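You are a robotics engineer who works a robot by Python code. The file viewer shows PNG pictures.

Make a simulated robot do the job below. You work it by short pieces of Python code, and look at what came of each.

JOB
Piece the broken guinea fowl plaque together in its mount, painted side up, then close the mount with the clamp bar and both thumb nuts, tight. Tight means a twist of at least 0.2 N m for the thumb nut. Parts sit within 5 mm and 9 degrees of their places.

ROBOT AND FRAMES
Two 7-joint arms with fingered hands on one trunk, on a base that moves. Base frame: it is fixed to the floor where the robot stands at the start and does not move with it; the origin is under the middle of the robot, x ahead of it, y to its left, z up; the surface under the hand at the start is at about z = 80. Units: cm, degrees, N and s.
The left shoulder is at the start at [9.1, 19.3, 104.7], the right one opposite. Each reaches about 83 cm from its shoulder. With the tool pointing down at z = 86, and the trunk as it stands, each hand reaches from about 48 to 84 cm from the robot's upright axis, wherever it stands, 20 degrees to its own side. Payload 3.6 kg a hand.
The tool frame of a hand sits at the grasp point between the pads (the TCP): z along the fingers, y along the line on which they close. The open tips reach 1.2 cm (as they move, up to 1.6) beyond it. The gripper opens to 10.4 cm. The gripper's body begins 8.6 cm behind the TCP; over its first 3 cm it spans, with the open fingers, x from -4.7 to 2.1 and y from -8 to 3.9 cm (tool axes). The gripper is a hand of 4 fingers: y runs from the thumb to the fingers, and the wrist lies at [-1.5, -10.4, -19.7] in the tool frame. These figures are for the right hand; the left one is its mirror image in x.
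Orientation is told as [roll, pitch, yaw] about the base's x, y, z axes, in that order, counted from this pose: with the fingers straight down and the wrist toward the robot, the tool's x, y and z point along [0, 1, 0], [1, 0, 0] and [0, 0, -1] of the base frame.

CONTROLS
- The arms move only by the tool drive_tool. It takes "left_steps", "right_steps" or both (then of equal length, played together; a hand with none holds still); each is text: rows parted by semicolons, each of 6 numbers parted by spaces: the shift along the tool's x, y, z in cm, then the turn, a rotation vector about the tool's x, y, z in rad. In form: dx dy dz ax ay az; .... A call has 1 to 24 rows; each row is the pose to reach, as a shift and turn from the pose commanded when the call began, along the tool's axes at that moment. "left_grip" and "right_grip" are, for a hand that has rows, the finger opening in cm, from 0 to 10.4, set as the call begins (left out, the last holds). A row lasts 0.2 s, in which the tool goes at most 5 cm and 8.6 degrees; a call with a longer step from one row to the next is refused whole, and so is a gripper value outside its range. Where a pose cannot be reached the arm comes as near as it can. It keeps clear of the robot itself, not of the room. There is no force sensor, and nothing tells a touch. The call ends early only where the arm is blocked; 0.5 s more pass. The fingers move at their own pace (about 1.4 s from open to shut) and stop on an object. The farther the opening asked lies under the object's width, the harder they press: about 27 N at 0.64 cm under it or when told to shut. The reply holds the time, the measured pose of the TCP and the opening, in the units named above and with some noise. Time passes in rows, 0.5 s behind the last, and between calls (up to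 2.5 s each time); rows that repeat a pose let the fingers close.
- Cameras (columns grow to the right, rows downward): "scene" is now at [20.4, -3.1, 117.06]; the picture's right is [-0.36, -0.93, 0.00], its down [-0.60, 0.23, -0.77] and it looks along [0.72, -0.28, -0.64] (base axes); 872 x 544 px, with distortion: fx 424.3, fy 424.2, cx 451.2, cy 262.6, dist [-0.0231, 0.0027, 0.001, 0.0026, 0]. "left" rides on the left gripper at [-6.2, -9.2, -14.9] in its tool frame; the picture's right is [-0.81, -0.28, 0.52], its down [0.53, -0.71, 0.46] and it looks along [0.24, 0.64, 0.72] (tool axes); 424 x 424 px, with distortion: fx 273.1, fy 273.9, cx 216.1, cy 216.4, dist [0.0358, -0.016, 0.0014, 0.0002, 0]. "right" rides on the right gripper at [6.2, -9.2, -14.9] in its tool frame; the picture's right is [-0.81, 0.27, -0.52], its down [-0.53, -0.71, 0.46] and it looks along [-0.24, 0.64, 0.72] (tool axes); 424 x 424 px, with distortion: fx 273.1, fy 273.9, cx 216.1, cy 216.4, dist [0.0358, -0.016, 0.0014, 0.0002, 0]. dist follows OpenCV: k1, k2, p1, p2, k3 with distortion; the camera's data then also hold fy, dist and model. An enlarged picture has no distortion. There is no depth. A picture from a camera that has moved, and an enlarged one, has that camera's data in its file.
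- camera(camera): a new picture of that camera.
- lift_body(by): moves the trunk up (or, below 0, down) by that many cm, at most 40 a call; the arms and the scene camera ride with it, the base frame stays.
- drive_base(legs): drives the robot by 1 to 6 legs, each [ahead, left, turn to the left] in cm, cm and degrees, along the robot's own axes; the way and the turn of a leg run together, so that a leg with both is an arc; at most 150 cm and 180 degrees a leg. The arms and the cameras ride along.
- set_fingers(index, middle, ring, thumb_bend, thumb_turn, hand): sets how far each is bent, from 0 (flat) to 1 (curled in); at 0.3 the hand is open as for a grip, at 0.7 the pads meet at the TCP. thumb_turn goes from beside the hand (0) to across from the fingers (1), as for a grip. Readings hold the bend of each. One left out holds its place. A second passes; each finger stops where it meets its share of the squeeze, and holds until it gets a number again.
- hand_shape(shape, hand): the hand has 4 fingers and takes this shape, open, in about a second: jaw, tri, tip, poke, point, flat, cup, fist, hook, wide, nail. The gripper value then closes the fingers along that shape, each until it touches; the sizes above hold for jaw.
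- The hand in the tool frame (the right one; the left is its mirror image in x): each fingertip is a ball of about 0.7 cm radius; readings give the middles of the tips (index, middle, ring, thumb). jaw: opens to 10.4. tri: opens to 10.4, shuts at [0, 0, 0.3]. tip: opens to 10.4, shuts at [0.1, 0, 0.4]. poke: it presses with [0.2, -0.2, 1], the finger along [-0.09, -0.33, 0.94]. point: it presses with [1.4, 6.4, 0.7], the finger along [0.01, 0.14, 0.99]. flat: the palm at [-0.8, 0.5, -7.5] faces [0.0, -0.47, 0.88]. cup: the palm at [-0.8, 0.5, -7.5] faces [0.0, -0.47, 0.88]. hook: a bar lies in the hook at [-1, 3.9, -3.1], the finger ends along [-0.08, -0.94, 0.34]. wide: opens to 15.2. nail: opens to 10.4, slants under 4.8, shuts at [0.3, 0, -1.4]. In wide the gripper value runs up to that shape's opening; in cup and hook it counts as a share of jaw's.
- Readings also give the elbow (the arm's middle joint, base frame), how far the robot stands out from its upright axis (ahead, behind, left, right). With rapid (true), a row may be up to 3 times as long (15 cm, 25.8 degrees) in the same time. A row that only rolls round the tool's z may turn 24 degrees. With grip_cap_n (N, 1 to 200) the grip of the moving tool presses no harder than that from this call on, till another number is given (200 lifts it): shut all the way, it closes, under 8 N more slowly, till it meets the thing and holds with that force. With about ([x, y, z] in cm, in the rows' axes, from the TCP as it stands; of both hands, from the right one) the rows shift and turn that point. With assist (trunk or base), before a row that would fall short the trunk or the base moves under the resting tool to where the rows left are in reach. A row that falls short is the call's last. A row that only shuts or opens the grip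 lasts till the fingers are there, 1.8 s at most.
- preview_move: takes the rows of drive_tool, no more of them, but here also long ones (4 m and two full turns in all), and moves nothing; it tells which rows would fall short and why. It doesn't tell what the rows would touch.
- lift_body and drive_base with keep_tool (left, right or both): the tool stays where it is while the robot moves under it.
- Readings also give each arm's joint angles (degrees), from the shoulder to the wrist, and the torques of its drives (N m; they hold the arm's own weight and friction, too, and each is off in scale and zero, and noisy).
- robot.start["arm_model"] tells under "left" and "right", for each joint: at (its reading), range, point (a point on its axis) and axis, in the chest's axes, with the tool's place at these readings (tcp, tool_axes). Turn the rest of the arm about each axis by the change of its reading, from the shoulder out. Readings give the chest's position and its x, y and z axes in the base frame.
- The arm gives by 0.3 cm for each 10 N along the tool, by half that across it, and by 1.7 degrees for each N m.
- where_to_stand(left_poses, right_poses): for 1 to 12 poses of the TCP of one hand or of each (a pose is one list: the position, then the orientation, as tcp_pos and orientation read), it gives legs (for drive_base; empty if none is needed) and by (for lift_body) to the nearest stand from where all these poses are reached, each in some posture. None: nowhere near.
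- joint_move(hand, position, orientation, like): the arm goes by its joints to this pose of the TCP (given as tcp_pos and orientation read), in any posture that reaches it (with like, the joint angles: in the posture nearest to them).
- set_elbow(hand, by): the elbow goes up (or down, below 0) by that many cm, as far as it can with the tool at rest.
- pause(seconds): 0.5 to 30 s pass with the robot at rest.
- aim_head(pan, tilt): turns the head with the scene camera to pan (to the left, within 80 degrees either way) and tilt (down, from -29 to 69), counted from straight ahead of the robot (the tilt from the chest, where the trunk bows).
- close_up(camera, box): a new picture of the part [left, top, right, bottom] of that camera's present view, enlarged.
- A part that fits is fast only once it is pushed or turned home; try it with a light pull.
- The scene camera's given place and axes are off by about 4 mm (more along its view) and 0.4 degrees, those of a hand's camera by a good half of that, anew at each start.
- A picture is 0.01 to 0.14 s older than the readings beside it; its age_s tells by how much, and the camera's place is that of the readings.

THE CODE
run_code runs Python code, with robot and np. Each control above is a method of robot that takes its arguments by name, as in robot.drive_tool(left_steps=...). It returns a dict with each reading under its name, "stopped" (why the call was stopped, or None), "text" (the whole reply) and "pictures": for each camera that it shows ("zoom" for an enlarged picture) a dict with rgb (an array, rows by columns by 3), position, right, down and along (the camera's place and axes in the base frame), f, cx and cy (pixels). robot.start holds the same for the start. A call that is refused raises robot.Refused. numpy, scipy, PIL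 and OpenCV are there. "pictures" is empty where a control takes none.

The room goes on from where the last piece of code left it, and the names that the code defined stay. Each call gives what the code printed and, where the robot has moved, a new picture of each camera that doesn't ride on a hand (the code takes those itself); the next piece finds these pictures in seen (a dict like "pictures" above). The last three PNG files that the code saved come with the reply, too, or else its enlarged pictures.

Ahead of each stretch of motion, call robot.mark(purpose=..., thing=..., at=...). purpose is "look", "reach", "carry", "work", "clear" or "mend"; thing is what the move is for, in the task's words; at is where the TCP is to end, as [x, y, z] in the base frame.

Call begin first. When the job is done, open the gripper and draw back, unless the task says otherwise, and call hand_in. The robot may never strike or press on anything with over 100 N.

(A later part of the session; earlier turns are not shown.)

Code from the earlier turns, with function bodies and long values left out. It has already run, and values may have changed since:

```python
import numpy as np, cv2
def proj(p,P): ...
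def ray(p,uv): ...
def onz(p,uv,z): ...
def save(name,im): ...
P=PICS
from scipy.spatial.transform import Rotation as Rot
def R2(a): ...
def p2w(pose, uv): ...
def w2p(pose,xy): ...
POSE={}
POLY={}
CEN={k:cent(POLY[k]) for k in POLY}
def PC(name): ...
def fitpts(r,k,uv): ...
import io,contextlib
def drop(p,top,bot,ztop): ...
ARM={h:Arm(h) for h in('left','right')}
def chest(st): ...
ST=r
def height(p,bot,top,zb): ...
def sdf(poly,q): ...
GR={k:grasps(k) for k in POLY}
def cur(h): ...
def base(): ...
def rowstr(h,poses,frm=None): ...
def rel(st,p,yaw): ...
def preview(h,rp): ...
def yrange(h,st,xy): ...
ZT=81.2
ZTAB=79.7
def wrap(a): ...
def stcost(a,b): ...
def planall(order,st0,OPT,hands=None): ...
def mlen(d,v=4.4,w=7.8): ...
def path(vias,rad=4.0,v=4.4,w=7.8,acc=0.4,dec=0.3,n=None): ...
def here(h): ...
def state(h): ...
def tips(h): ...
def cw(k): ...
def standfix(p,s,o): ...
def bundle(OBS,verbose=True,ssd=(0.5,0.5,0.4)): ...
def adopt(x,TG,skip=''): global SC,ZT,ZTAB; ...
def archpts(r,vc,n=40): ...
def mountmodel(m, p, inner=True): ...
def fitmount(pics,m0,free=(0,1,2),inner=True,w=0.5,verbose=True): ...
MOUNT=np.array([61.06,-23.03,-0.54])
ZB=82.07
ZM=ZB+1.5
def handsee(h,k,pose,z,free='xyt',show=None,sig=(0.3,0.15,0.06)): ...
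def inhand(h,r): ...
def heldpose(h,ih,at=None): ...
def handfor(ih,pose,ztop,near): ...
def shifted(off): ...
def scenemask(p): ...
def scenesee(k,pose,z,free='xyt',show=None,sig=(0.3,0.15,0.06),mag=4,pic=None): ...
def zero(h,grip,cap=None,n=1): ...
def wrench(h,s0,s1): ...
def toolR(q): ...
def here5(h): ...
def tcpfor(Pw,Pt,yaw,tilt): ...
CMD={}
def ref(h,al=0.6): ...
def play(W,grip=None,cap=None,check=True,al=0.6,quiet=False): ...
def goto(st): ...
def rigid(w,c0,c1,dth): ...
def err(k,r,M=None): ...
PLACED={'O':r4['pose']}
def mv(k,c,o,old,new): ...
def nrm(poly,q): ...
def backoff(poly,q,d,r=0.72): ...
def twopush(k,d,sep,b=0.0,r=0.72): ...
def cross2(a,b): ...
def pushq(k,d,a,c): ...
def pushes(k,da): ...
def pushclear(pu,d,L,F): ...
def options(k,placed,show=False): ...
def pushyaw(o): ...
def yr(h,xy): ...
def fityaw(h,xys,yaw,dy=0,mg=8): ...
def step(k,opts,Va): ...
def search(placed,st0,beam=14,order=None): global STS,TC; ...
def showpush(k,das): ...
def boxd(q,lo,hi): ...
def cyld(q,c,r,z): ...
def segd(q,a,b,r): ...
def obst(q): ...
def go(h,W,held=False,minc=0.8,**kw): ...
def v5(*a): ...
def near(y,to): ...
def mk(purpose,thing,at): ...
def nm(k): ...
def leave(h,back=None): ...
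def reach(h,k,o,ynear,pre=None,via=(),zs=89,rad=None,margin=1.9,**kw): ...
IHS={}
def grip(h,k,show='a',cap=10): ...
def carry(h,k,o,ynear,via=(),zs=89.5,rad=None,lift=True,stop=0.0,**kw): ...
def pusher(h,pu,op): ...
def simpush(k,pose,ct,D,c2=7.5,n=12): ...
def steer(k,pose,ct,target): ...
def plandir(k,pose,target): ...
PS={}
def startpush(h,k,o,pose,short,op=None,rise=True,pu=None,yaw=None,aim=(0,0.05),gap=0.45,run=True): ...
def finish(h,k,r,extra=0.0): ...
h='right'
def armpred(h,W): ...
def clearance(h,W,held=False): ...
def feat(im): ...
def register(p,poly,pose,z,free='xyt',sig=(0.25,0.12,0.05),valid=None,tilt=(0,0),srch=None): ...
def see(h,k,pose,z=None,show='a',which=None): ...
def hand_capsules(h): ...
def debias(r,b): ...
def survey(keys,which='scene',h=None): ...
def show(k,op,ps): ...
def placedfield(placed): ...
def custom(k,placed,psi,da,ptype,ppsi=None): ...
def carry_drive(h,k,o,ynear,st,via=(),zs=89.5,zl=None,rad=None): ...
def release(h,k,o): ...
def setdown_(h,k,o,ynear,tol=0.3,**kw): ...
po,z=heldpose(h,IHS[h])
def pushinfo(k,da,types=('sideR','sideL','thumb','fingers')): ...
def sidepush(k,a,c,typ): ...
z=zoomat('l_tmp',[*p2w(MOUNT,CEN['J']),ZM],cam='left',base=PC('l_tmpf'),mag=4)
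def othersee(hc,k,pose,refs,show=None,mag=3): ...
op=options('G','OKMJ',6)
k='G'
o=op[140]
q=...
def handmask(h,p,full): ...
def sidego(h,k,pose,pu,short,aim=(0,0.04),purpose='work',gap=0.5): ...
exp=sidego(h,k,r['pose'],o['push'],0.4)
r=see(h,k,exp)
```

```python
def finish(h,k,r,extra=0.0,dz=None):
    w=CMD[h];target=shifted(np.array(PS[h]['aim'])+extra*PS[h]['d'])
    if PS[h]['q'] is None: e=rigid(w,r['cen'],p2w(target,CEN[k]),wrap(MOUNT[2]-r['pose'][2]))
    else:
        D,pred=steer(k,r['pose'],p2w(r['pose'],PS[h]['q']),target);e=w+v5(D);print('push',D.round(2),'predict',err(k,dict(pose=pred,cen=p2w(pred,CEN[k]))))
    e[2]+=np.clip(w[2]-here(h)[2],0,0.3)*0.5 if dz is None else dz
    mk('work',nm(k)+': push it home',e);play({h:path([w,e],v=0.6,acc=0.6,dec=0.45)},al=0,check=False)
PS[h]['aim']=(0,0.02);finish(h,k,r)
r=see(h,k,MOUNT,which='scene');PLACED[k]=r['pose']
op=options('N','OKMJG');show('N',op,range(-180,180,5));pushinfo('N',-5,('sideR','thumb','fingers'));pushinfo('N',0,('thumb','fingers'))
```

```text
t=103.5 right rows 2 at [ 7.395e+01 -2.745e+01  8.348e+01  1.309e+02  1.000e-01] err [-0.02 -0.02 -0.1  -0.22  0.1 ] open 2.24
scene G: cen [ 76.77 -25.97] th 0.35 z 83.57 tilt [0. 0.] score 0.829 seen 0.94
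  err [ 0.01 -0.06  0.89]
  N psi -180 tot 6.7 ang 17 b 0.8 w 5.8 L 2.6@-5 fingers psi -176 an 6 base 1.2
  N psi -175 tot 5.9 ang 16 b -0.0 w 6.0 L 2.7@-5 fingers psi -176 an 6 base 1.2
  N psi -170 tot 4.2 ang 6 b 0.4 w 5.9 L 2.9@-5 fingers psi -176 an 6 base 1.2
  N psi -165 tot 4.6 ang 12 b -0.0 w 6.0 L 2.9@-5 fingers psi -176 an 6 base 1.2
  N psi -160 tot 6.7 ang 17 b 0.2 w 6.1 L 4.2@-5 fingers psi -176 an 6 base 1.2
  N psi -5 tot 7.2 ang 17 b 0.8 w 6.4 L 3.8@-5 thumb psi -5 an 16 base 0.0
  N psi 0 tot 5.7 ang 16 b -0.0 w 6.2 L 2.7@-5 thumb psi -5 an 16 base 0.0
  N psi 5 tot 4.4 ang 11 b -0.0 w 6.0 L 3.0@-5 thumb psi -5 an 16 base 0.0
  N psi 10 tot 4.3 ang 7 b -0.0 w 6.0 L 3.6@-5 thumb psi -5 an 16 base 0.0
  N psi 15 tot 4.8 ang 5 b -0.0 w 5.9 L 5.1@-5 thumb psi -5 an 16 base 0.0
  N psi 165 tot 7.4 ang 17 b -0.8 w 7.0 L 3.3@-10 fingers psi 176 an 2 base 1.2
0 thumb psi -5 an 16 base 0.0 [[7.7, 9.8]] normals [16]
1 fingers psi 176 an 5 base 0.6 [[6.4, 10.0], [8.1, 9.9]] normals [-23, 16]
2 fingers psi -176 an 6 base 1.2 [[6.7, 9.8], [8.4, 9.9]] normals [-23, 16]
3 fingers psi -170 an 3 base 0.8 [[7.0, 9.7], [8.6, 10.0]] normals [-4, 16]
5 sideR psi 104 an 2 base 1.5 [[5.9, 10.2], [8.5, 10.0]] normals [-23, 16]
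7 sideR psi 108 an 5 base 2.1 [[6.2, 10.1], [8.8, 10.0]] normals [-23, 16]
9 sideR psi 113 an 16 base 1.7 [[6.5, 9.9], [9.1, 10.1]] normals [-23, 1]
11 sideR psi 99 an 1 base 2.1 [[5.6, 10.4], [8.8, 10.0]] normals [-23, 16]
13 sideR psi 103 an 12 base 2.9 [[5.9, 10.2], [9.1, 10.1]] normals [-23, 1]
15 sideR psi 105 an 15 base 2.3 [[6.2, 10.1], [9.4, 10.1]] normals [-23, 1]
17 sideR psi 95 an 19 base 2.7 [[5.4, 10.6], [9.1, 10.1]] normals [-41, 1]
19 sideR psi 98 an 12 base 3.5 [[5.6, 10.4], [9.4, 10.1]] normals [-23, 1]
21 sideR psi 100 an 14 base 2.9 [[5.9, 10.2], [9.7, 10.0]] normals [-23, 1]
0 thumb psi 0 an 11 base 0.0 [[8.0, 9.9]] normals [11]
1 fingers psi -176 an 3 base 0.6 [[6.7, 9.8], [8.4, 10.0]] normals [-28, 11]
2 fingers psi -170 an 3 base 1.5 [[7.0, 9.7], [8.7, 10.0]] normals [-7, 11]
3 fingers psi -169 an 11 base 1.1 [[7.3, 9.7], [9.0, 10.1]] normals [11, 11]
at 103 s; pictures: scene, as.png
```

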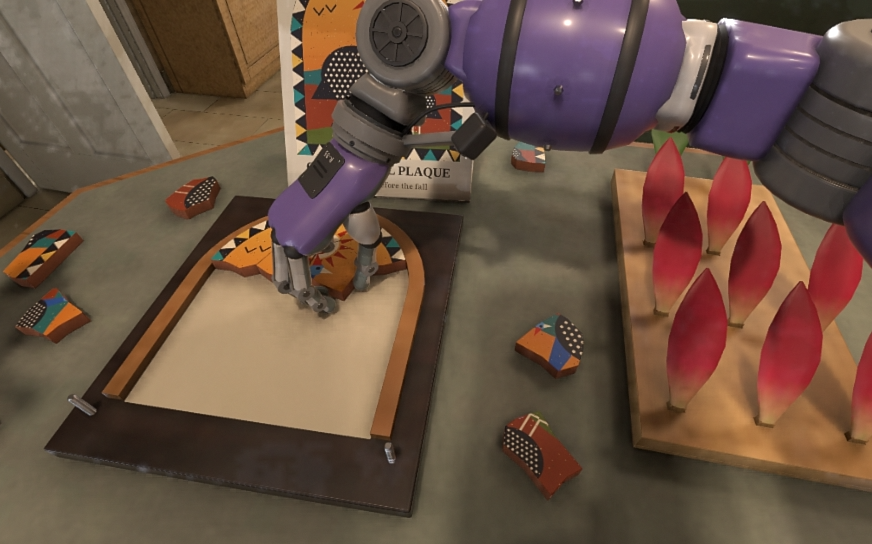

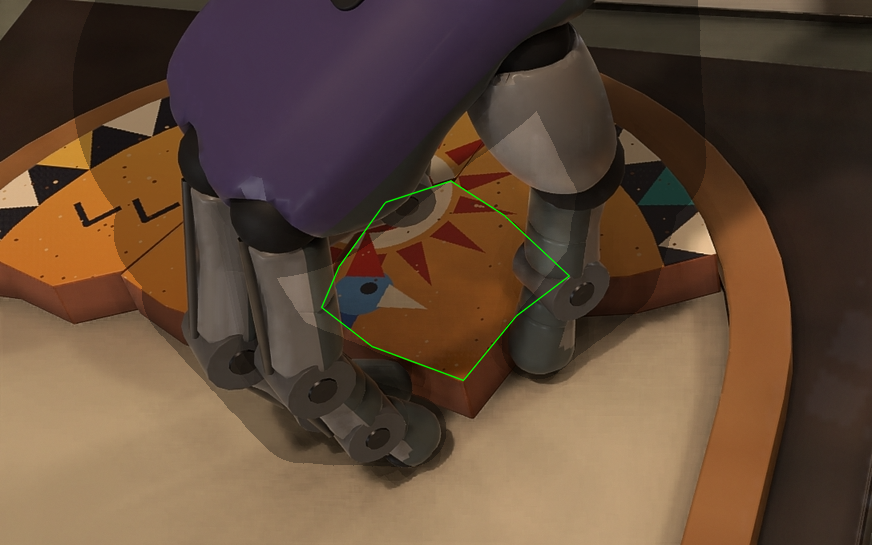

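```python
k='N'
def simreach(h,k,o,ynear,pre,via,zs=89):
    g=p2w(POSE[k],o['g']);yw=near(o['psi']+POSE[k][2],ynear);V=pre+[v5(*v) for v in via]+[v5(g,zs,yw),v5(g,ZTAB+1.38,yw)]
    W=path(V,rad=[0.3,2][:len(pre)-1]+[7]*len(via)+[4]);Q,E,pts=armpred(h,W)
    print(o['psi'],'yaw',round(yw),'rows',len(W),clearance(h,W),'err',E.max().round(2),'q',np.degrees(Q[-1]).round(0),'elbow',pts[-1,3].round(0),'wrist',pts[-1,5].round(0))
    ii=np.unique(np.round(np.linspace(0,len(W)-1,min(len(W),24))).astype(int));print('  ',robot.preview_move(**{h+'_steps':rowstr(h,[(q[:3],toolR(q)) for q in W[ii]])})['text'].split('\n')[0])
pre=leave(h,PS[h]['back'])
for psi in (0,5,10): simreach(h,k,op[psi],90,pre,[(72,-48,98,110),(69,-82,98,90)],zs=91)
simreach(h,k,op[-170],-90,pre,[(72,-48,98,40),(69,-82,98,-80)],zs=91)
print([ (g['psi'],round(g['ang']),round(g['w'],1)) for g in GR['N'] if abs(g['b'])<0.1 and g['ang']<20])
save('a',cv2.resize(P['s1']['rgb'][50:200,520:650],None,fx=5,fy=5,interpolation=cv2.INTER_CUBIC))
```

```text
0 yaw 82 rows 20 {'petals': (3.6, 12), 'flower2': (1.9, 19), 'fore-petals': (4.7, 0), 'fore-flower2': (-1.4, 19), 'upper-petals': (4.8, 0)} err 0.0 q [121. 115. -93.  96. 129. -82. -92.] elbow [ 40. -93. 105.] wrist [ 69. -98. 101.]
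   every row is in reach
5 yaw 87 rows 20 {'petals': (3.6, 12), 'flower2': (1.8, 19), 'fore-petals': (4.7, 0), 'fore-flower2': (-1.2, 19), 'upper-petals': (4.8, 0)} err 0.0 q [119. 114. -92.  94. 129. -84. -96.] elbow [ 41. -93. 105.] wrist [ 69. -98. 101.]
   every row is in reach
10 yaw 92 rows 20 {'petals': (3.6, 12), 'flower2': (1.7, 19), 'fore-petals': (4.7, 0), 'fore-flower2': (-0.9, 19), 'upper-petals': (4.8, 0)} err 0.0 q [ 118.  112.  -91.   93.  129.  -87. -100.] elbow [ 42. -93. 105.] wrist [ 70. -98. 101.]
   every row is in reach
-170 yaw -88 rows 34 {'petals': (1.9, 33), 'rack': (5.7, 33), 'fore-petals': (3.7, 33), 'upper-petals': (4.8, 0)} err 17.21 q [ 94. 113. -74. 136.  60. -96. 131.] elbow [ 43. -92. 110.] wrist [ 66. -77. 101.]
   right hand would fall short: row 12, 13, 14, 15, 16, 17, 18, 19, 20, 21, 22, 23, 24 (row 12: joint 4 at its end (1 is at the shoulder); short by 3.0 cm and 11.0 degrees; another posture of the arm reaches the last pose; with assist the robot looks for a place from which the rows are in reach)
[(-175, 16, np.float64(6.0)), (-170, 11, np.float64(5.9)), (-165, 12, np.float64(6.0)), (-160, 17, np.float64(6.1)), (-105, 16, np.float64(5.7)), (-100, 11, np.float64(5.6)), (-95, 11, np.float64(5.6)), (-90, 16, np.float64(5.7)), (-65, 19, np.float64(6.2)), (0, 16, np.float64(6.2)), (5, 11, np.float64(6.0)), (10, 7, np.float64(6.0)), (15, 5, np.float64(5.9)), (75, 15, np.float64(5.6)), (80, 15, np.float64(5.6)), (85, 11, np.float64(5.6)), (90, 16, np.float64(5.7)), (95, 18, np.float64(5.8)), (105, 19, np.float64(5.8))]
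at 103 s; pictures: scene, a.png
```

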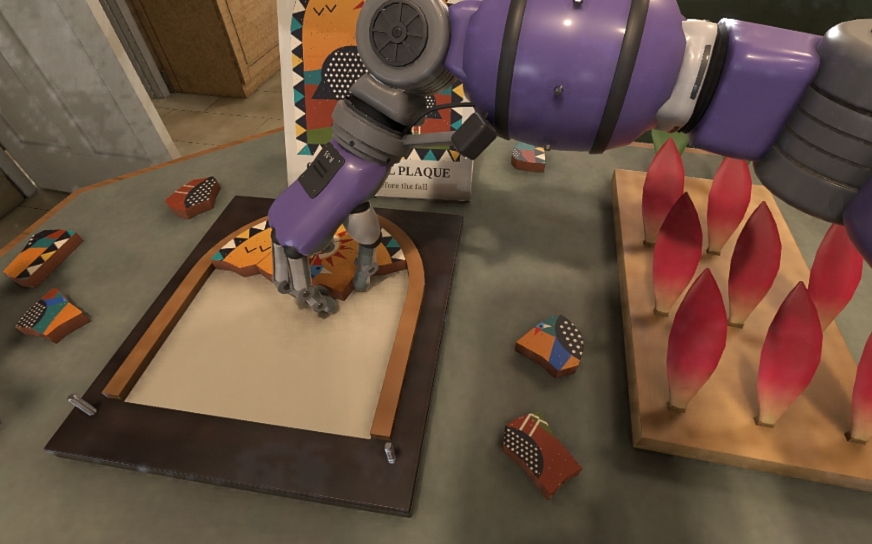

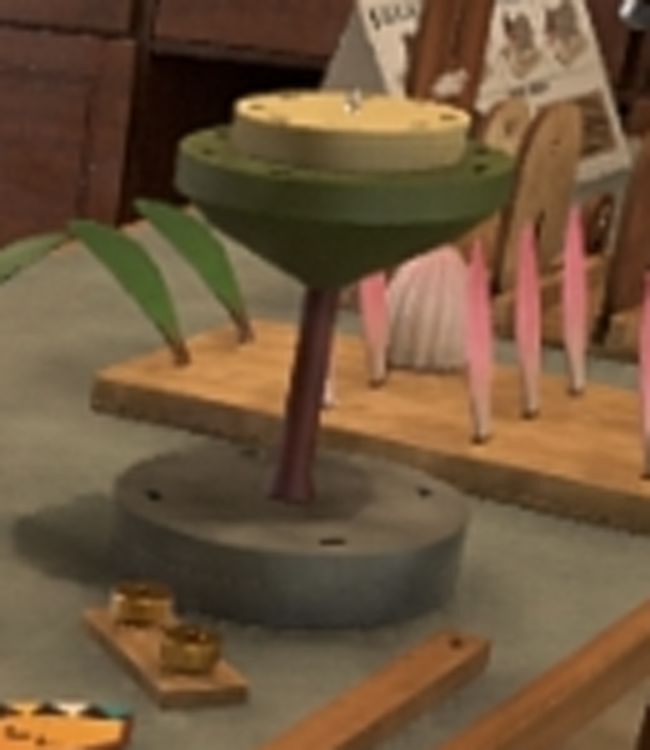

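```python
p=PC('s1');f=lambda u,v:((u+.5)/5-.5+520,(v+.5)/5-.5+50)
hd=drop(PC('s1_bar'),(560,103),(556,181),83.9);print('disc h',hd)
C2=onz(p,f(293,497),ZTAB+hd)[0];print('stem',C2)
for nm_,uv in (('green top',(345,152)),('yellow top',(352,110))): print(nm_,height(p,f(293,497),f(*uv),ZTAB+hd))
zg=height(p,f(293,497),f(345,152),ZTAB+hd)[1];v=ray(p,[f(177,150),f(513,165)]);print('radius',[np.abs(cross2(u[:2]/np.linalg.norm(u[:2]),C2[:2]-p['position'][:2])).round(1) for u in v])
o=op[5];g=p2w(POSE[k],o['g']);T=v5(g,ZTAB+1.38,87)
def swivel(h,st,T,seed,dz=0):
    c,Rc=chest(st);c=c+[0,0,-0.6+dz];A=ARM[h];q,e,_=A.ik((T[:3]-c)@Rc,Rc.T@toolR(T),np.radians(seed),it=80);out=[]
    for sg in(1,-1):
        qq=q.copy();prev=None
        for i in range(40):
            n=np.linalg.svd(A.jac(qq)[3][0])[2][-1];n=n*sg*np.sign(n[2]) if prev is None else n*np.sign(n@prev);prev=n
            qq,e,pts=A.ik((T[:3]-c)@Rc,Rc.T@toolR(T),qq+0.08*n,it=8)
            if e[0]>0.1 or A.margin(qq)[0]<1: break
            if i%3==0: out.append((pts[0]@Rc.T+c,np.degrees(qq[0])))
    return sorted(out,key=lambda t:t[0][3,2])
def bowl(q): return np.minimum(cyld(q,C2[:2],7.8,zg+0.2),cyld(q,C2[:2],5.5,zg+3))
for st in ((29.2,-45.6,15),(32,-38,15),(32,-35,25)):
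    print(st)
    for pts,q in swivel(h,st,T,[119,114,-92,94,129,-84,-96]):
        if pts[3,2]<100: continue
        t=np.linspace(0,1,7)[:,None];print('  elbow',pts[3].round(0),q.round(0),'clear',(bowl(pts[3]+(pts[5]-pts[3])*t)-np.array([5,5.5,6.2,6.2,6.2,5.5,5.5])).min().round(1))
```

```text
disc h 3.812044109915732
stem [  57.52431563 -108.66452024   83.77392347]
green top (array([  57.5, -108.7,   83.8]), np.float64(99.9))
yellow top (array([  57.5, -108.7,   83.8]), np.float64(101.7))
radius [np.float64(7.7), np.float64(7.1)]
(29.2, -45.6, 15)
  elbow [ 41. -93. 102.] [133. 115. -99.  95. 123. -89. -93.] clear -1.4
  elbow [ 41. -93. 104.] [123. 114. -94.  95. 128. -85. -95.] clear -1.1
  elbow [ 41. -93. 106.] [115. 114. -90.  95. 131. -83. -97.] clear -0.9
  elbow [ 42. -93. 108.] [ 105.  114.  -85.   95.  135.  -80. -101.] clear -0.5
  elbow [ 43. -93. 110.] [  94.  115.  -80.   95.  140.  -76. -104.] clear 0.1
  elbow [ 43. -92. 112.] [  83.  116.  -75.   95.  145.  -73. -108.] clear 0.7
  elbow [ 45. -91. 114.] [  73.  117.  -71.   95.  151.  -71. -113.] clear 1.4
  elbow [ 46. -91. 116.] [  63.  119.  -67.   95.  158.  -68. -118.] clear 1.7
(32, -38, 15)
  elbow [ 44. -85. 102.] [ 134.  115.  -99.   79.  122.  -99. -105.] clear 1.2
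  elbow [ 44. -85. 104.] [ 123.  115.  -95.   79.  128.  -95. -108.] clear 1.4
  elbow [ 44. -85. 106.] [ 115.  115.  -92.   79.  131.  -92. -110.] clear 1.5
  elbow [ 45. -85. 108.] [ 104.  115.  -88.   79.  137.  -89. -114.] clear 1.8
  elbow [ 45. -85. 110.] [  94.  115.  -84.   79.  143.  -86. -118.] clear 2.0
  elbow [ 46. -85. 112.] [  83.  116.  -80.   79.  149.  -83. -122.] clear 2.3
  elbow [ 48. -84. 114.] [  72.  117.  -77.   79.  155.  -80. -126.] clear 2.5
  elbow [ 49. -83. 115.] [  62.  118.  -74.   79.  162.  -78. -131.] clear 2.6
(32, -35, 25)
  elbow [ 47. -80. 102.] [ 132.  123.  -96.   64.  120. -106. -117.] clear 2.6
  elbow [ 47. -80. 105.] [ 122.  123.  -97.   64.  127. -102. -120.] clear 2.6
  elbow [ 48. -80. 106.] [ 116.  122.  -97.   64.  133.  -99. -122.] clear 2.6
  elbow [ 49. -80. 108.] [ 106.  122.  -98.   64.  141.  -95. -127.] clear 2.6
  elbow [ 50. -79. 110.] [  96.  121.  -98.   64.  149.  -92. -131.] clear 2.6
  elbow [ 51. -79. 112.] [  87.  120.  -98.   64.  157.  -89. -136.] clear 2.6
at 103 s; pictures: none, as the robot has not moved
```

```python
_obst=obst
def obst(q):
    d=_obst(q);d['flower2']=np.minimum.reduce([cyld(q,C2[:2],8.8,84),cyld(q,C2[:2],7.8,100.1),cyld(q,C2[:2],5.5,103)]);return d
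k='P';op=options('P','OKMJG');show(k,op,range(-180,180,5));pushinfo('P',20,('fingers','thumb','sideR'))
o=op[-160];simreach(h,k,o,-28,pre,[(78,-50,98,80),(93,-88,98,-20)],zs=91)
S4=np.array([32,-35,22.]);b_,yb=rel(S4,np.r_[p2w(MOUNT,o['g']+o['off']),83.4],200);a,ya=rel(base(),np.r_[p2w(POSE[k],o['g']),81.3],-27.5);print(a,ya,b_,yb)
print(preview('right',[(48,0,98,100),(*a[:2],98,ya),(*a,ya),(*a[:2],98,ya),(52,-30,98,60),(*b_[:2],92,yb),(*b_,yb),(b_[0]+3,b_[1],84,yb+5)])['text'])
```

```text
P psi -170 tot 5.0 ang 13 b 0.6 w 6.0 L 3.0@20 fingers psi -157 an 1 base 1.5
  P psi -165 tot 3.9 ang 8 b 0.4 w 5.9 L 2.8@20 fingers psi -157 an 1 base 1.5
  P psi -160 tot 3.3 ang 4 b 0.2 w 5.9 L 2.6@20 fingers psi -157 an 1 base 1.5
  P psi -155 tot 3.4 ang 7 b -0.0 w 5.9 L 2.5@20 fingers psi -157 an 1 base 1.5
  P psi -150 tot 3.5 ang 8 b -0.0 w 6.0 L 2.5@30 fingers psi -153 an 3 base 1.7
  P psi -145 tot 3.9 ang 12 b -0.0 w 6.0 L 2.4@-25 sideL psi -139 an 0 base 2.7
  P psi -140 tot 5.5 ang 17 b -0.0 w 6.2 L 2.1@-25 sideL psi -139 an 0 base 2.7
  P psi -95 tot 1.4 ang 13 b -0.0 w 4.8 L 1.2@-50 direct
  P psi -90 tot 0.8 ang 8 b -0.0 w 4.7 L 1.2@-50 direct
  P psi -85 tot 1.3 ang 11 b 0.2 w 4.7 L 1.2@-50 direct
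  P psi -80 tot 1.4 ang 11 b 0.4 w 4.7 L 1.2@-50 direct
  P psi -75 tot 3.3 ang 16 b 0.8 w 4.6 L 1.2@-50 direct
  P psi 0 tot 5.8 ang 17 b -0.4 w 5.7 L 2.8@10 thumb psi 10 an 3 base 0.0
  P psi 20 tot 4.5 ang 12 b -0.8 w 5.9 L 2.6@10 thumb psi 10 an 3 base 0.0
  P psi 25 tot 4.6 ang 13 b -0.4 w 6.0 L 2.6@10 thumb psi 10 an 3 base 0.0
  P psi 30 tot 3.9 ang 11 b -0.2 w 6.0 L 2.6@10 thumb psi 10 an 3 base 0.0
  P psi 35 tot 5.1 ang 16 b -0.0 w 6.0 L 2.5@25 thumb psi 25 an 2 base 0.0
  P psi 85 tot 1.7 ang 13 b 0.4 w 4.8 L 1.2@-50 direct
  P psi 90 tot 1.2 ang 12 b -0.0 w 4.7 L 1.2@-50 direct
  P psi 95 tot 1.1 ang 11 b -0.0 w 4.7 L 1.2@-50 direct
  P psi 100 tot 2.6 ang 16 b -0.0 w 4.7 L 1.2@-50 direct
  P psi 165 tot 6.0 ang 17 b -0.2 w 5.3 L 3.6@50 sideR psi 164 an 1 base 2.5
0 thumb psi 20 an 7 base 0.0 [[-2.9, 8.4]] normals [7]
1 fingers psi -159 an 4 base 0.9 [[-4.1, 8.0], [-2.5, 8.6]] normals [-7, 7]
2 fingers psi -157 an 1 base 1.5 [[-3.8, 8.1], [-2.2, 8.7]] normals [-7, 7]
3 fingers psi -154 an 3 base 0.9 [[-3.5, 8.1], [-2.0, 8.9]] normals [-7, 7]
5 sideR psi 130 an 2 base 1.8 [[-4.5, 7.9], [-2.1, 8.8]] normals [-7, 7]
7 sideR psi 131 an 1 base 2.4 [[-4.2, 8.0], [-1.8, 9.0]] normals [-7, 7]
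9 sideR psi 133 an 2 base 1.8 [[-4.0, 8.0], [-1.6, 9.1]] normals [-7, 7]
11 sideR psi 126 an 2 base 2.4 [[-4.8, 7.8], [-1.8, 9.0]] normals [-7, 7]
13 sideR psi 127 an 1 base 3.0 [[-4.5, 7.9], [-1.6, 9.1]] normals [-7, 7]
15 sideR psi 129 an 1 base 2.4 [[-4.2, 8.0], [-1.3, 9.2]] normals [-7, 8]
17 sideR psi 124 an 2 base 3.0 [[-5.1, 7.8], [-1.6, 9.1]] normals [-7, 7]
19 sideR psi 125 an 2 base 3.6 [[-4.8, 7.8], [-1.3, 9.2]] normals [-7, 9]
21 sideR psi 127 an 13 base 2.7 [[-4.5, 7.9], [-1.1, 9.4]] normals [-7, 34]
-160 yaw -28 rows 26 {'petals': (3.6, 16), 'flower1': (3.6, 25), 'fore-petals': (4.7, 0), 'upper-petals': (4.8, 0)} err 0.0 q [111.  84. -79.  74.  67. -55.  40.] elbow [ 57. -90. 103.] wrist [ 86. -90. 101.]
   every row is in reach
[ 51.61542696 -63.81740451  81.3       ] -42.4 [ 4.13771988e+01 -6.16539281e-02  8.34000000e+01] 178.0
every row is in reach
right fingertips at the last pose, as now bent (base frame): [[70.7, -35.6, 83.6], [70.1, -34.0, 83.6], [72.1, -31.7, 89.6], [74.0, -33.7, 83.7]]
at 103 s; pictures: scene
```

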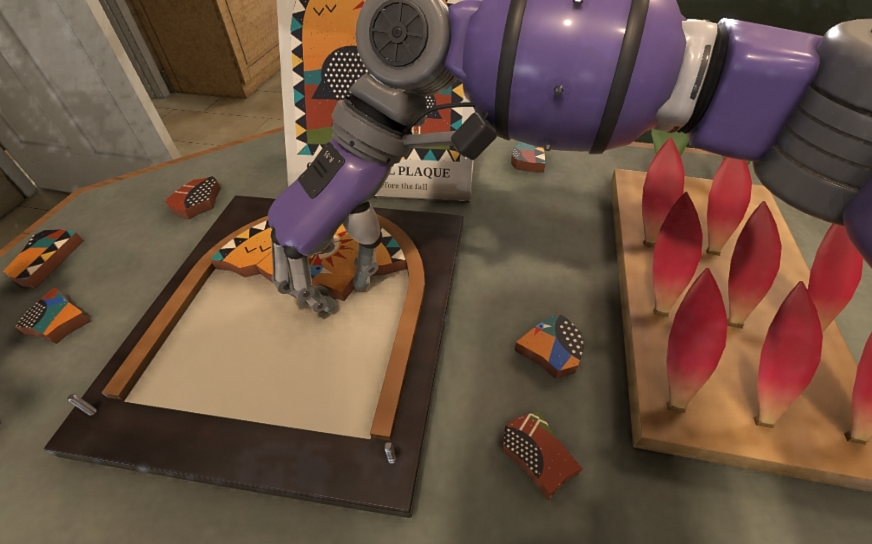

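```python
reach(h,k,o,-28,pre=pre,via=[(78,-50,98,80),(93,-88,98,-20)],zs=91)
survey('OKMJG');print(ST[h+'_elbow'])
q=handsee(h,k,POSE[k],ZT,sig=(0.15,0.06));print(q['cen']-cw(k));assert np.linalg.norm(q['cen']-cw(k))<0.45
r=grip(h,k)
```

```text
clearance {'petals': (3.6, 16), 'flower1': (3.6, 25), 'fore-petals': (4.7, 0), 'upper-petals': (4.8, 0)}
t=109.7 right rows 26 at [ 95.65 -93.99  81.35 -27.3    0.1 ] err [ 0.14 -0.    0.01  0.29  0.1 ] open 7.77
O [ 0.08  0.03 -0.42] (0.99,1.00); K [ 0.02 -0.15  0.78] (0.99,1.00); M [-0.03  0.09  0.32] (0.99,1.00); J [-0.1  -0.02  0.78] (0.99,1.00); G [ 0.02 -0.06  0.9 ] (0.99,1.00); 
[56.67, -89.84, 103.26]
right cam P: cen [ 96.06 -93.86] th 132.34 z 81.46 tilt [0. 0.] score 0.884 seen 0.75
[0.2198622  0.07534269]
t=111.4 right grip 0 -> 5.32 [95.64, -93.97, 81.36]
right cam P: cen [ 96.  -93.8] th 132.07 z 81.43 tilt [ 0.  -0.5] score 0.868 seen 0.68
moved [0.16 0.14] -0.3 tips to outline [0.43 0.52 0.65] tip z [1.   1.   1.07]
at 111 s; pictures: scene, a.png
```

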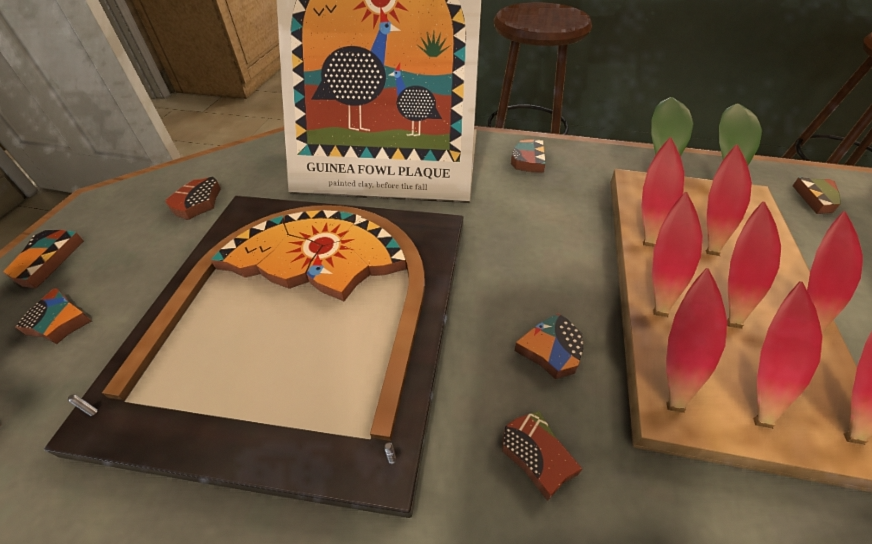

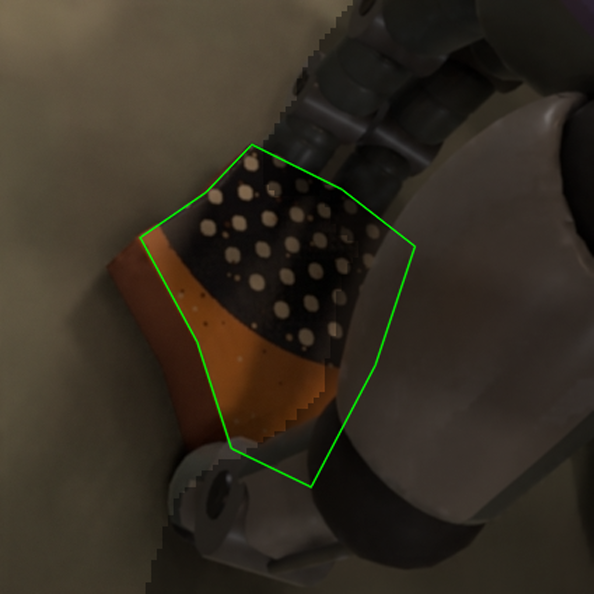

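```python
w=ref(h)
carry_drive(h,k,o,200,S4,zl=98,via=[(80,-52,98,100)],zs=89.5,rad=[6,8])
po,z=heldpose(h,IHS[h]);print(p2w(po,CEN[k]),po[2],z);r=scenesee(k,po,z,show='a',sig=(0.15,0.06));print(sdf(POLY[k],w2p(r['pose'],tips(h)[[0,1,3]])).round(2),ST[h+'_opening'])
```

```text
clearance {'petals': (2.5, 21), 'flower1': (3.7, 0)}
Traceback (most recent call last):
  File "code86", line 3, in <module>
    carry_drive(h,k,o,200,S4,zl=98,via=[(80,-52,98,100)],zs=89.5,rad=[6,8])
    ~~~~~~~~~~~^^^^^^^^^^^^^^^^^^^^^^^^^^^^^^^^^^^^^^^^^^^^^^^^^^^^^^^^^^^^
  File "code67", line 5, in carry_drive
    go(h,path([w,v5(w[:2],zl or zs,w[3])]+[v5(*v) for v in via]+[v5(pw,yw)],rad=rad or [4]+[7]*len(via)),held=True)
    ~~^^^^^^^^^^^^^^^^^^^^^^^^^^^^^^^^^^^^^^^^^^^^^^^^^^^^^^^^^^^^^^^^^^^^^^^^^^^^^^^^^^^^^^^^^^^^^^^^^^^^^^^^^^^^^
RuntimeError: right: right hand would fall short: row 20, 21, 22, 23, 24 (row 20: joint 1, 7 at its end (1 is at the shoulder); short by 0.7 cm and 112.0 degrees; another posture of the arm reaches the last pose; with assist the robot looks for a place from which the rows are in reach)
right fingertips at the last pose, as now bent (base frame): [[66.2, -36.4, 89.0], [65.8, -34.7, 89.0], [69.4, -32.3, 95.4], [72.8, -34.1, 89.1]]
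at 111 s; pictures: scene
```

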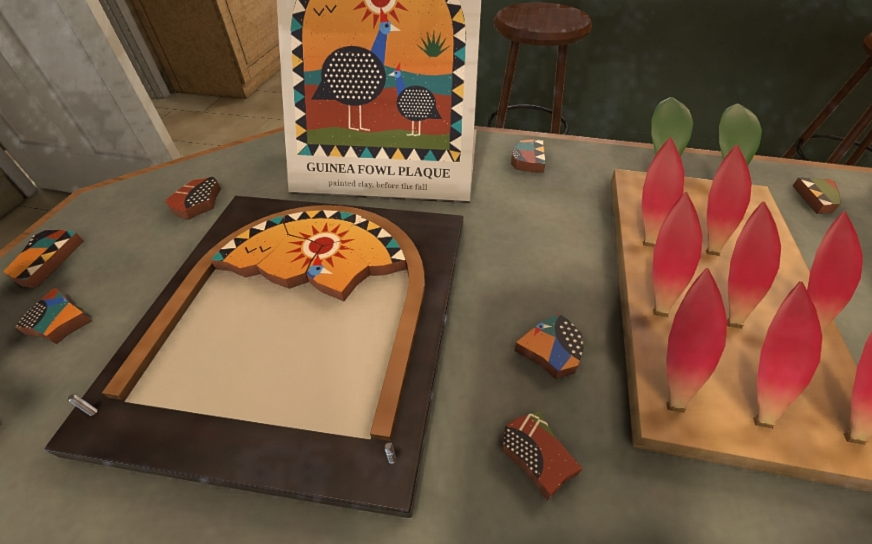

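```python
def rowstr(h,poses,frm=None):
    p0,Rc=cur(h) if frm is None else frm;rows=[];prev=np.zeros(3)
    for p,R in poses:
        v=Rot.from_matrix(Rc.T@R).as_rotvec();a=np.linalg.norm(v)
        if a>0.5:
            v2=v*(1-2*np.pi/a)
            if np.linalg.norm(v2-prev)<np.linalg.norm(v-prev): v=v2
        prev=v;rows.append(' '.join(f'{x:.4f}' for x in np.r_[Rc.T@(np.asarray(p)-p0),v]))
    return '; '.join(rows)
carry_drive(h,k,o,200,S4,zl=98,via=[(80,-52,98,100)],zs=89.5,rad=[6,8])
po,z=heldpose(h,IHS[h]);print(p2w(po,CEN[k]),po[2],z);r=scenesee(k,po,z,show='a',sig=(0.15,0.06));print(sdf(POLY[k],w2p(r['pose'],tips(h)[[0,1,3]])).round(2),ST[h+'_opening'])
```

```text
clearance {'petals': (2.5, 21), 'flower1': (3.7, 0)}
t=120.0 right rows 34 at [ 69.36 -34.91  89.42 192.6    0.  ] err [ 0.2  -0.01 -0.08 -0.39  0.  ] open 5.26
base [31.77, -35.29, 22.3] t 121.6 chest [38.93, -32.16, 105.47]
[78.75, -43.4, 105.78] [ 70.3 -19.6  89.6 199.8]
[ 70.1768747  -19.99351493] 359.16931571679004 89.65471818075555
scene P: cen [ 70.16 -19.83] th 359.50 z 89.65 tilt [0. 0.] score 0.993 seen 0.05
[0.46 0.47 0.6 ] 5.26
at 122 s; pictures: scene, a.png
```

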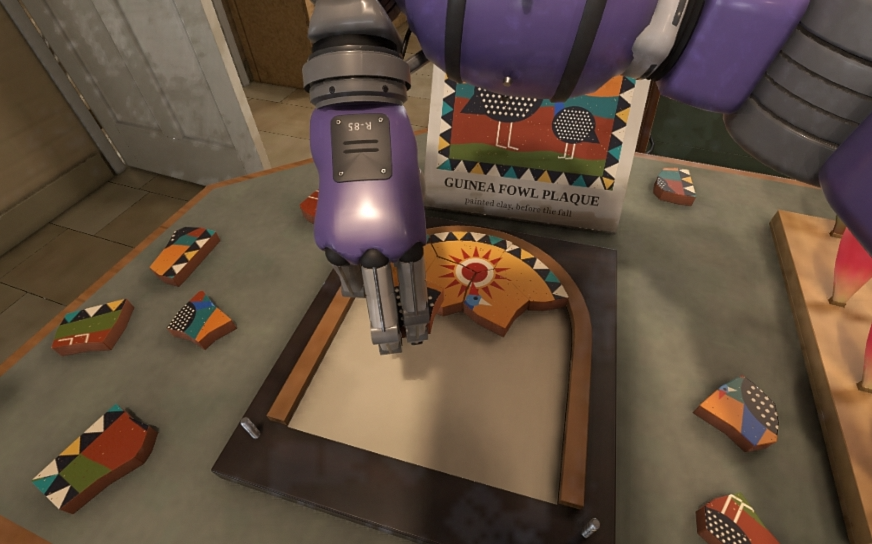

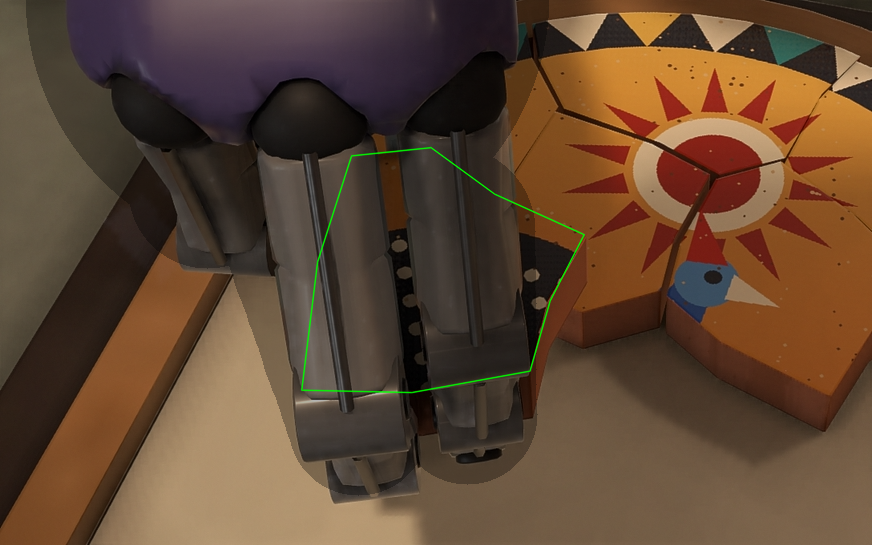

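```python
t=v5(handfor(IHS[h],shifted(o['off']),ZM,200));t[2]-=0.02;w=ref(h)
go(h,path([w,v5(t[:2],86.5,t[3]),t],rad=2,dec=0.16),held=True)
po,z=heldpose(h,IHS[h]);want=p2w(shifted(o['off']),CEN[k]);print(p2w(po,CEN[k]),want,z,ST[h+'_elbow'])
assert np.linalg.norm(p2w(po,CEN[k])-want)<0.35 and abs(z-ZM)<0.3
release(h,k,o);r=scenesee(k,po,ZM,show='a',sig=(0.15,0.06));print(err(k,r),o['off'],ST[h+'_fingertips'])
```

```text
t=123.0 right rows 5 at [ 70.41 -19.45  83.37 200.3   -0.  ] err [ 0.09  0.   -0.11  0.21 -0.  ] open 5.26
[ 70.29022614 -19.83457478] [ 70.19505819 -19.83607076] 83.44471818075556 [78.44, -43.31, 102.47]
t=124.5 right grip 6.46 -> 6.75 [70.43, -19.51, 83.37]
scene P: cen [ 70.48 -19.58] th 352.78 z 83.57 tilt [0. 0.] score 0.868 seen 0.05
[ 0.63 -2.16 -6.68] [ 0.88925237 -2.44320081] [[0.85, 3.91, 0.36], [-0.79, 4.01, 0.41], [-2.46, -0.39, -6.45], [-0.03, -4.08, 0.26]]
at 125 s; pictures: scene, a.png
```

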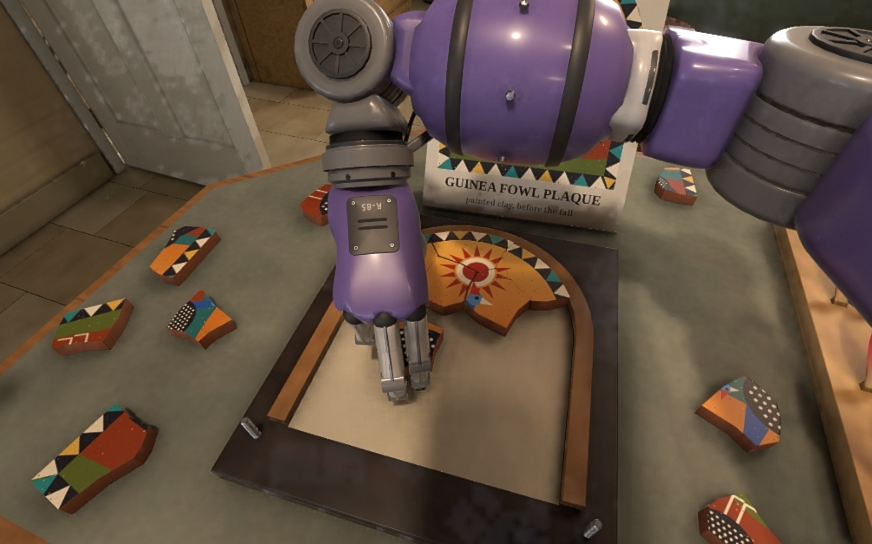

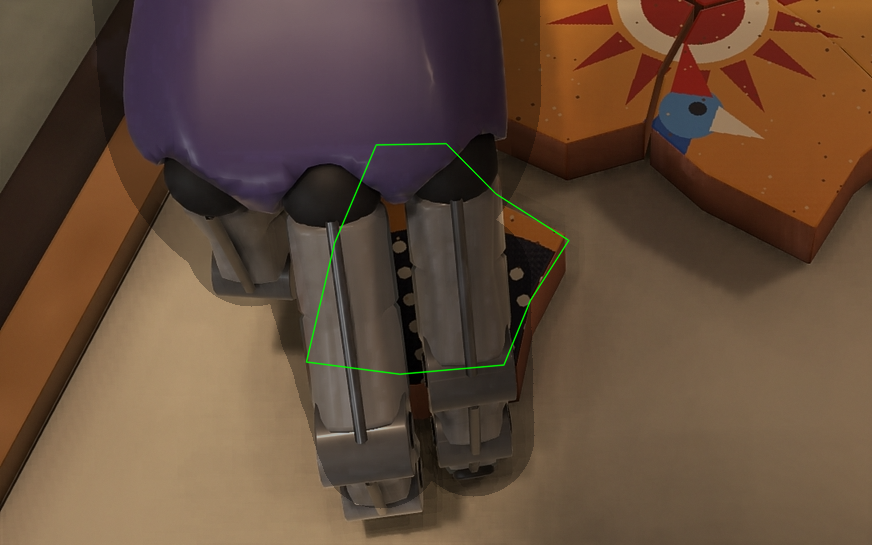

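```python
def manual(k,name,pose,polys,show='a',z=None):
    p=PC(name);v=np.zeros(p['rgb'].shape[:2],np.uint8)
    for q in polys: cv2.fillPoly(v,[np.array(q,np.int32)],1)
    r=register(p,POLY[k],pose,ZM if z is None else z,valid=v>0,sig=(0.12,0.05));r['cen']=p2w(r['pose'],CEN[k]);r['name']=name
    im=p['rgb'].copy();im[v==0]=im[v==0]*0.7;cv2.polylines(im,[np.round(proj(p,fitpts(r,k,POLY[k]))*16).astype(np.int32)],True,(0,255,0),1,cv2.LINE_AA,4)
    if show: save(show,im)
    print(k,'manual',err(k,r),round(r['score'],2),round(r['frac'],2));return r
r=manual(k,r['name'],po,[[(386,208),(403,208),(410,280),(420,345),(423,380),(411,380),(400,300)],[(503,200),(580,230),(520,380),(516,340),(507,280)]],show='b')
exp=startpush(h,k,o,r['pose'],0.3,rise=False,op=6.5,gap=0.7)
print(ST[h+'_fingertips'],w2p(MOUNT,tips(h)).round(2));print('expected',w2p(MOUNT,p2w(exp,CEN[k]))-CEN[k]);r=scenesee(k,exp,ZM,show='a',sig=(0.15,0.06))
```

```text
P manual [ 0.73 -2.32 -2.35] 0.72 0.17
t=126.9 right rows 8 at [ 72.81 -18.53  84.16 202.6   11.3 ] err [ 0.07  0.19 -0.1  -0.24 -0.33] open 6.64
[[0.85, 3.91, 0.36], [-0.79, 4.01, 0.41], [-2.52, -0.71, -5.6], [-0.07, -3.96, 0.36]] [[-2.36  8.62]
 [-3.84  7.89]
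 [-6.8  10.4 ]
 [-6.26 15.39]]
expected [ 0.10021834 -0.23276542]
scene P: cen [ 72.61 -18.9 ] th -4.03 z 83.57 tilt [0. 0.] score 0.779 seen 0.05
at 127 s; pictures: scene, b.png, a.png
```

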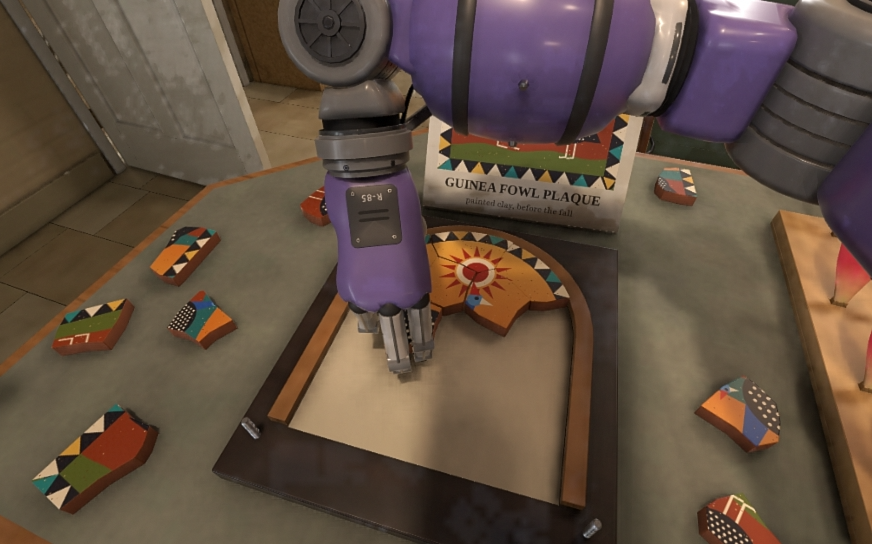

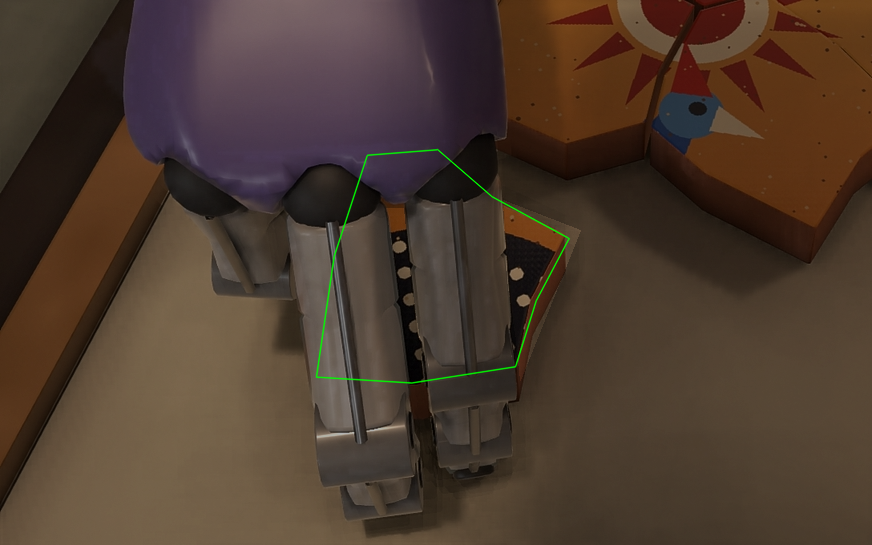

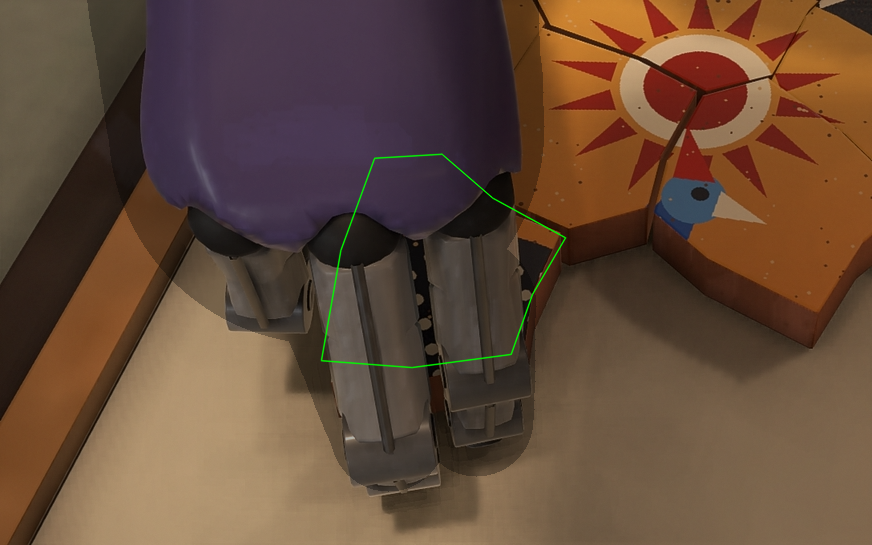

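```python
r=manual(k,r['name'],exp,[[(412,240),(421,240),(428,290),(440,345),(441,378),(430,378),(421,310)],[(519,212),(575,230),(530,330),(525,290)]],show='b')
im=cv2.imread('b.png')[150:420,330:640];cv2.imwrite('b.png',cv2.resize((255*(im/255.)**0.7).astype(np.uint8),None,fx=3,fy=3,interpolation=cv2.INTER_CUBIC))
```

```text
P manual [-0.06 -0.27  3.3 ] 0.88 0.09
at 127 s; pictures: b.png
```

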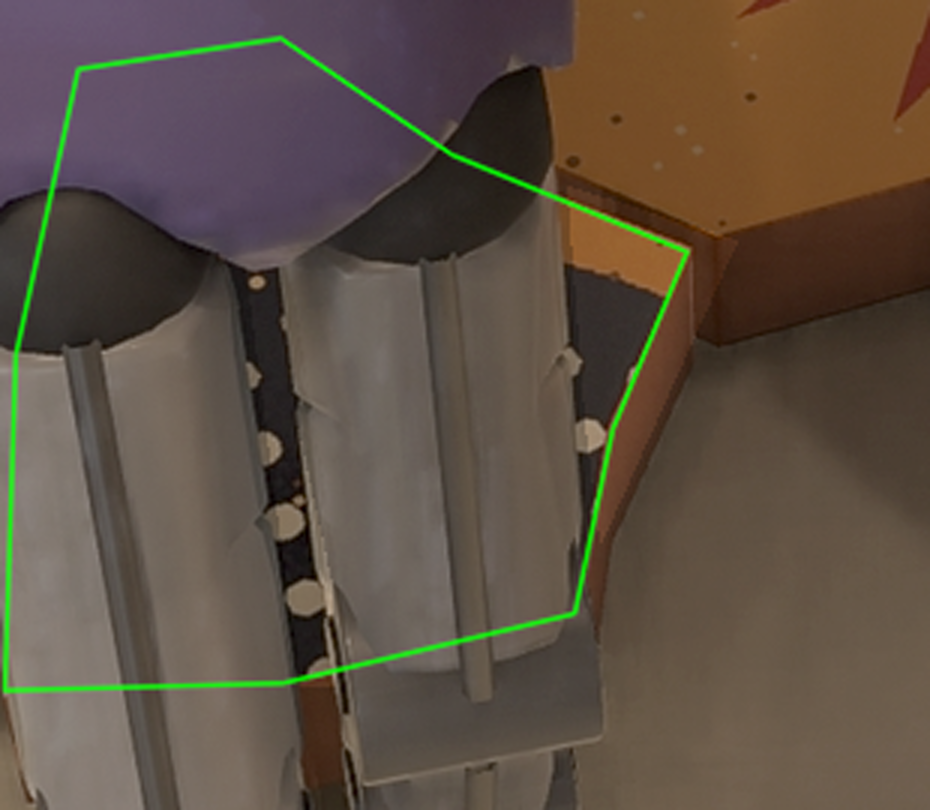

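```python
PS[h]['aim']=(0.02,0.03);finish(h,k,r)
r=scenesee(k,MOUNT,ZM,sig=(0.15,0.06));r=manual(k,r['name'],MOUNT,[[(412,240),(421,240),(428,290),(440,345),(441,378),(430,378),(421,310)],[(522,212),(575,230),(530,330),(527,290)]],show='b')
PLACED[k]=r['pose']
k='N';op=options('N','OKMJGP');pre=leave(h,PS[h]['back'])
for psi in (0,5,10): simreach(h,k,op[psi],90,pre,[(72,-46,98,130),(69,-82,98,90)],zs=91)
```

```text
t=127.8 right rows 2 at [ 73.08 -18.75  84.36 199.4   11.3 ] err [ 0.04  0.07  0.05 -0.14 -0.33] open 6.65
scene P: cen [ 73.   -18.82] th -8.17 z 83.57 tilt [0. 0.] score 0.689 seen 0.06
P manual [-0.1  -0.    2.67] 0.97 0.09
0 yaw 82 rows 24 {'petals': (3.2, 17), 'rack': (5.4, 23), 'flower2': (1.9, 23), 'fore-flower2': (2.1, 23)} err 0.0 q [ 120.  121.  -96.   67.  131.  -96. -115.] elbow [ 46. -81. 105.] wrist [ 69. -98. 101.]
   every row is in reach
5 yaw 87 rows 24 {'petals': (3.2, 17), 'rack': (5.5, 23), 'flower2': (2.5, 21), 'fore-flower2': (2.5, 23)} err 0.0 q [ 118.  119.  -96.   65.  131.  -98. -120.] elbow [ 47. -81. 106.] wrist [ 69. -98. 101.]
   every row is in reach
10 yaw 92 rows 24 {'petals': (3.2, 17), 'rack': (5.5, 23), 'flower2': (2.3, 23), 'fore-flower2': (3.1, 23)} err 0.0 q [ 115.  117.  -96.   64.  132. -100. -124.] elbow [ 48. -81. 106.] wrist [ 70. -98. 101.]
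   every row is in reach
at 128 s; pictures: scene, b.png
```

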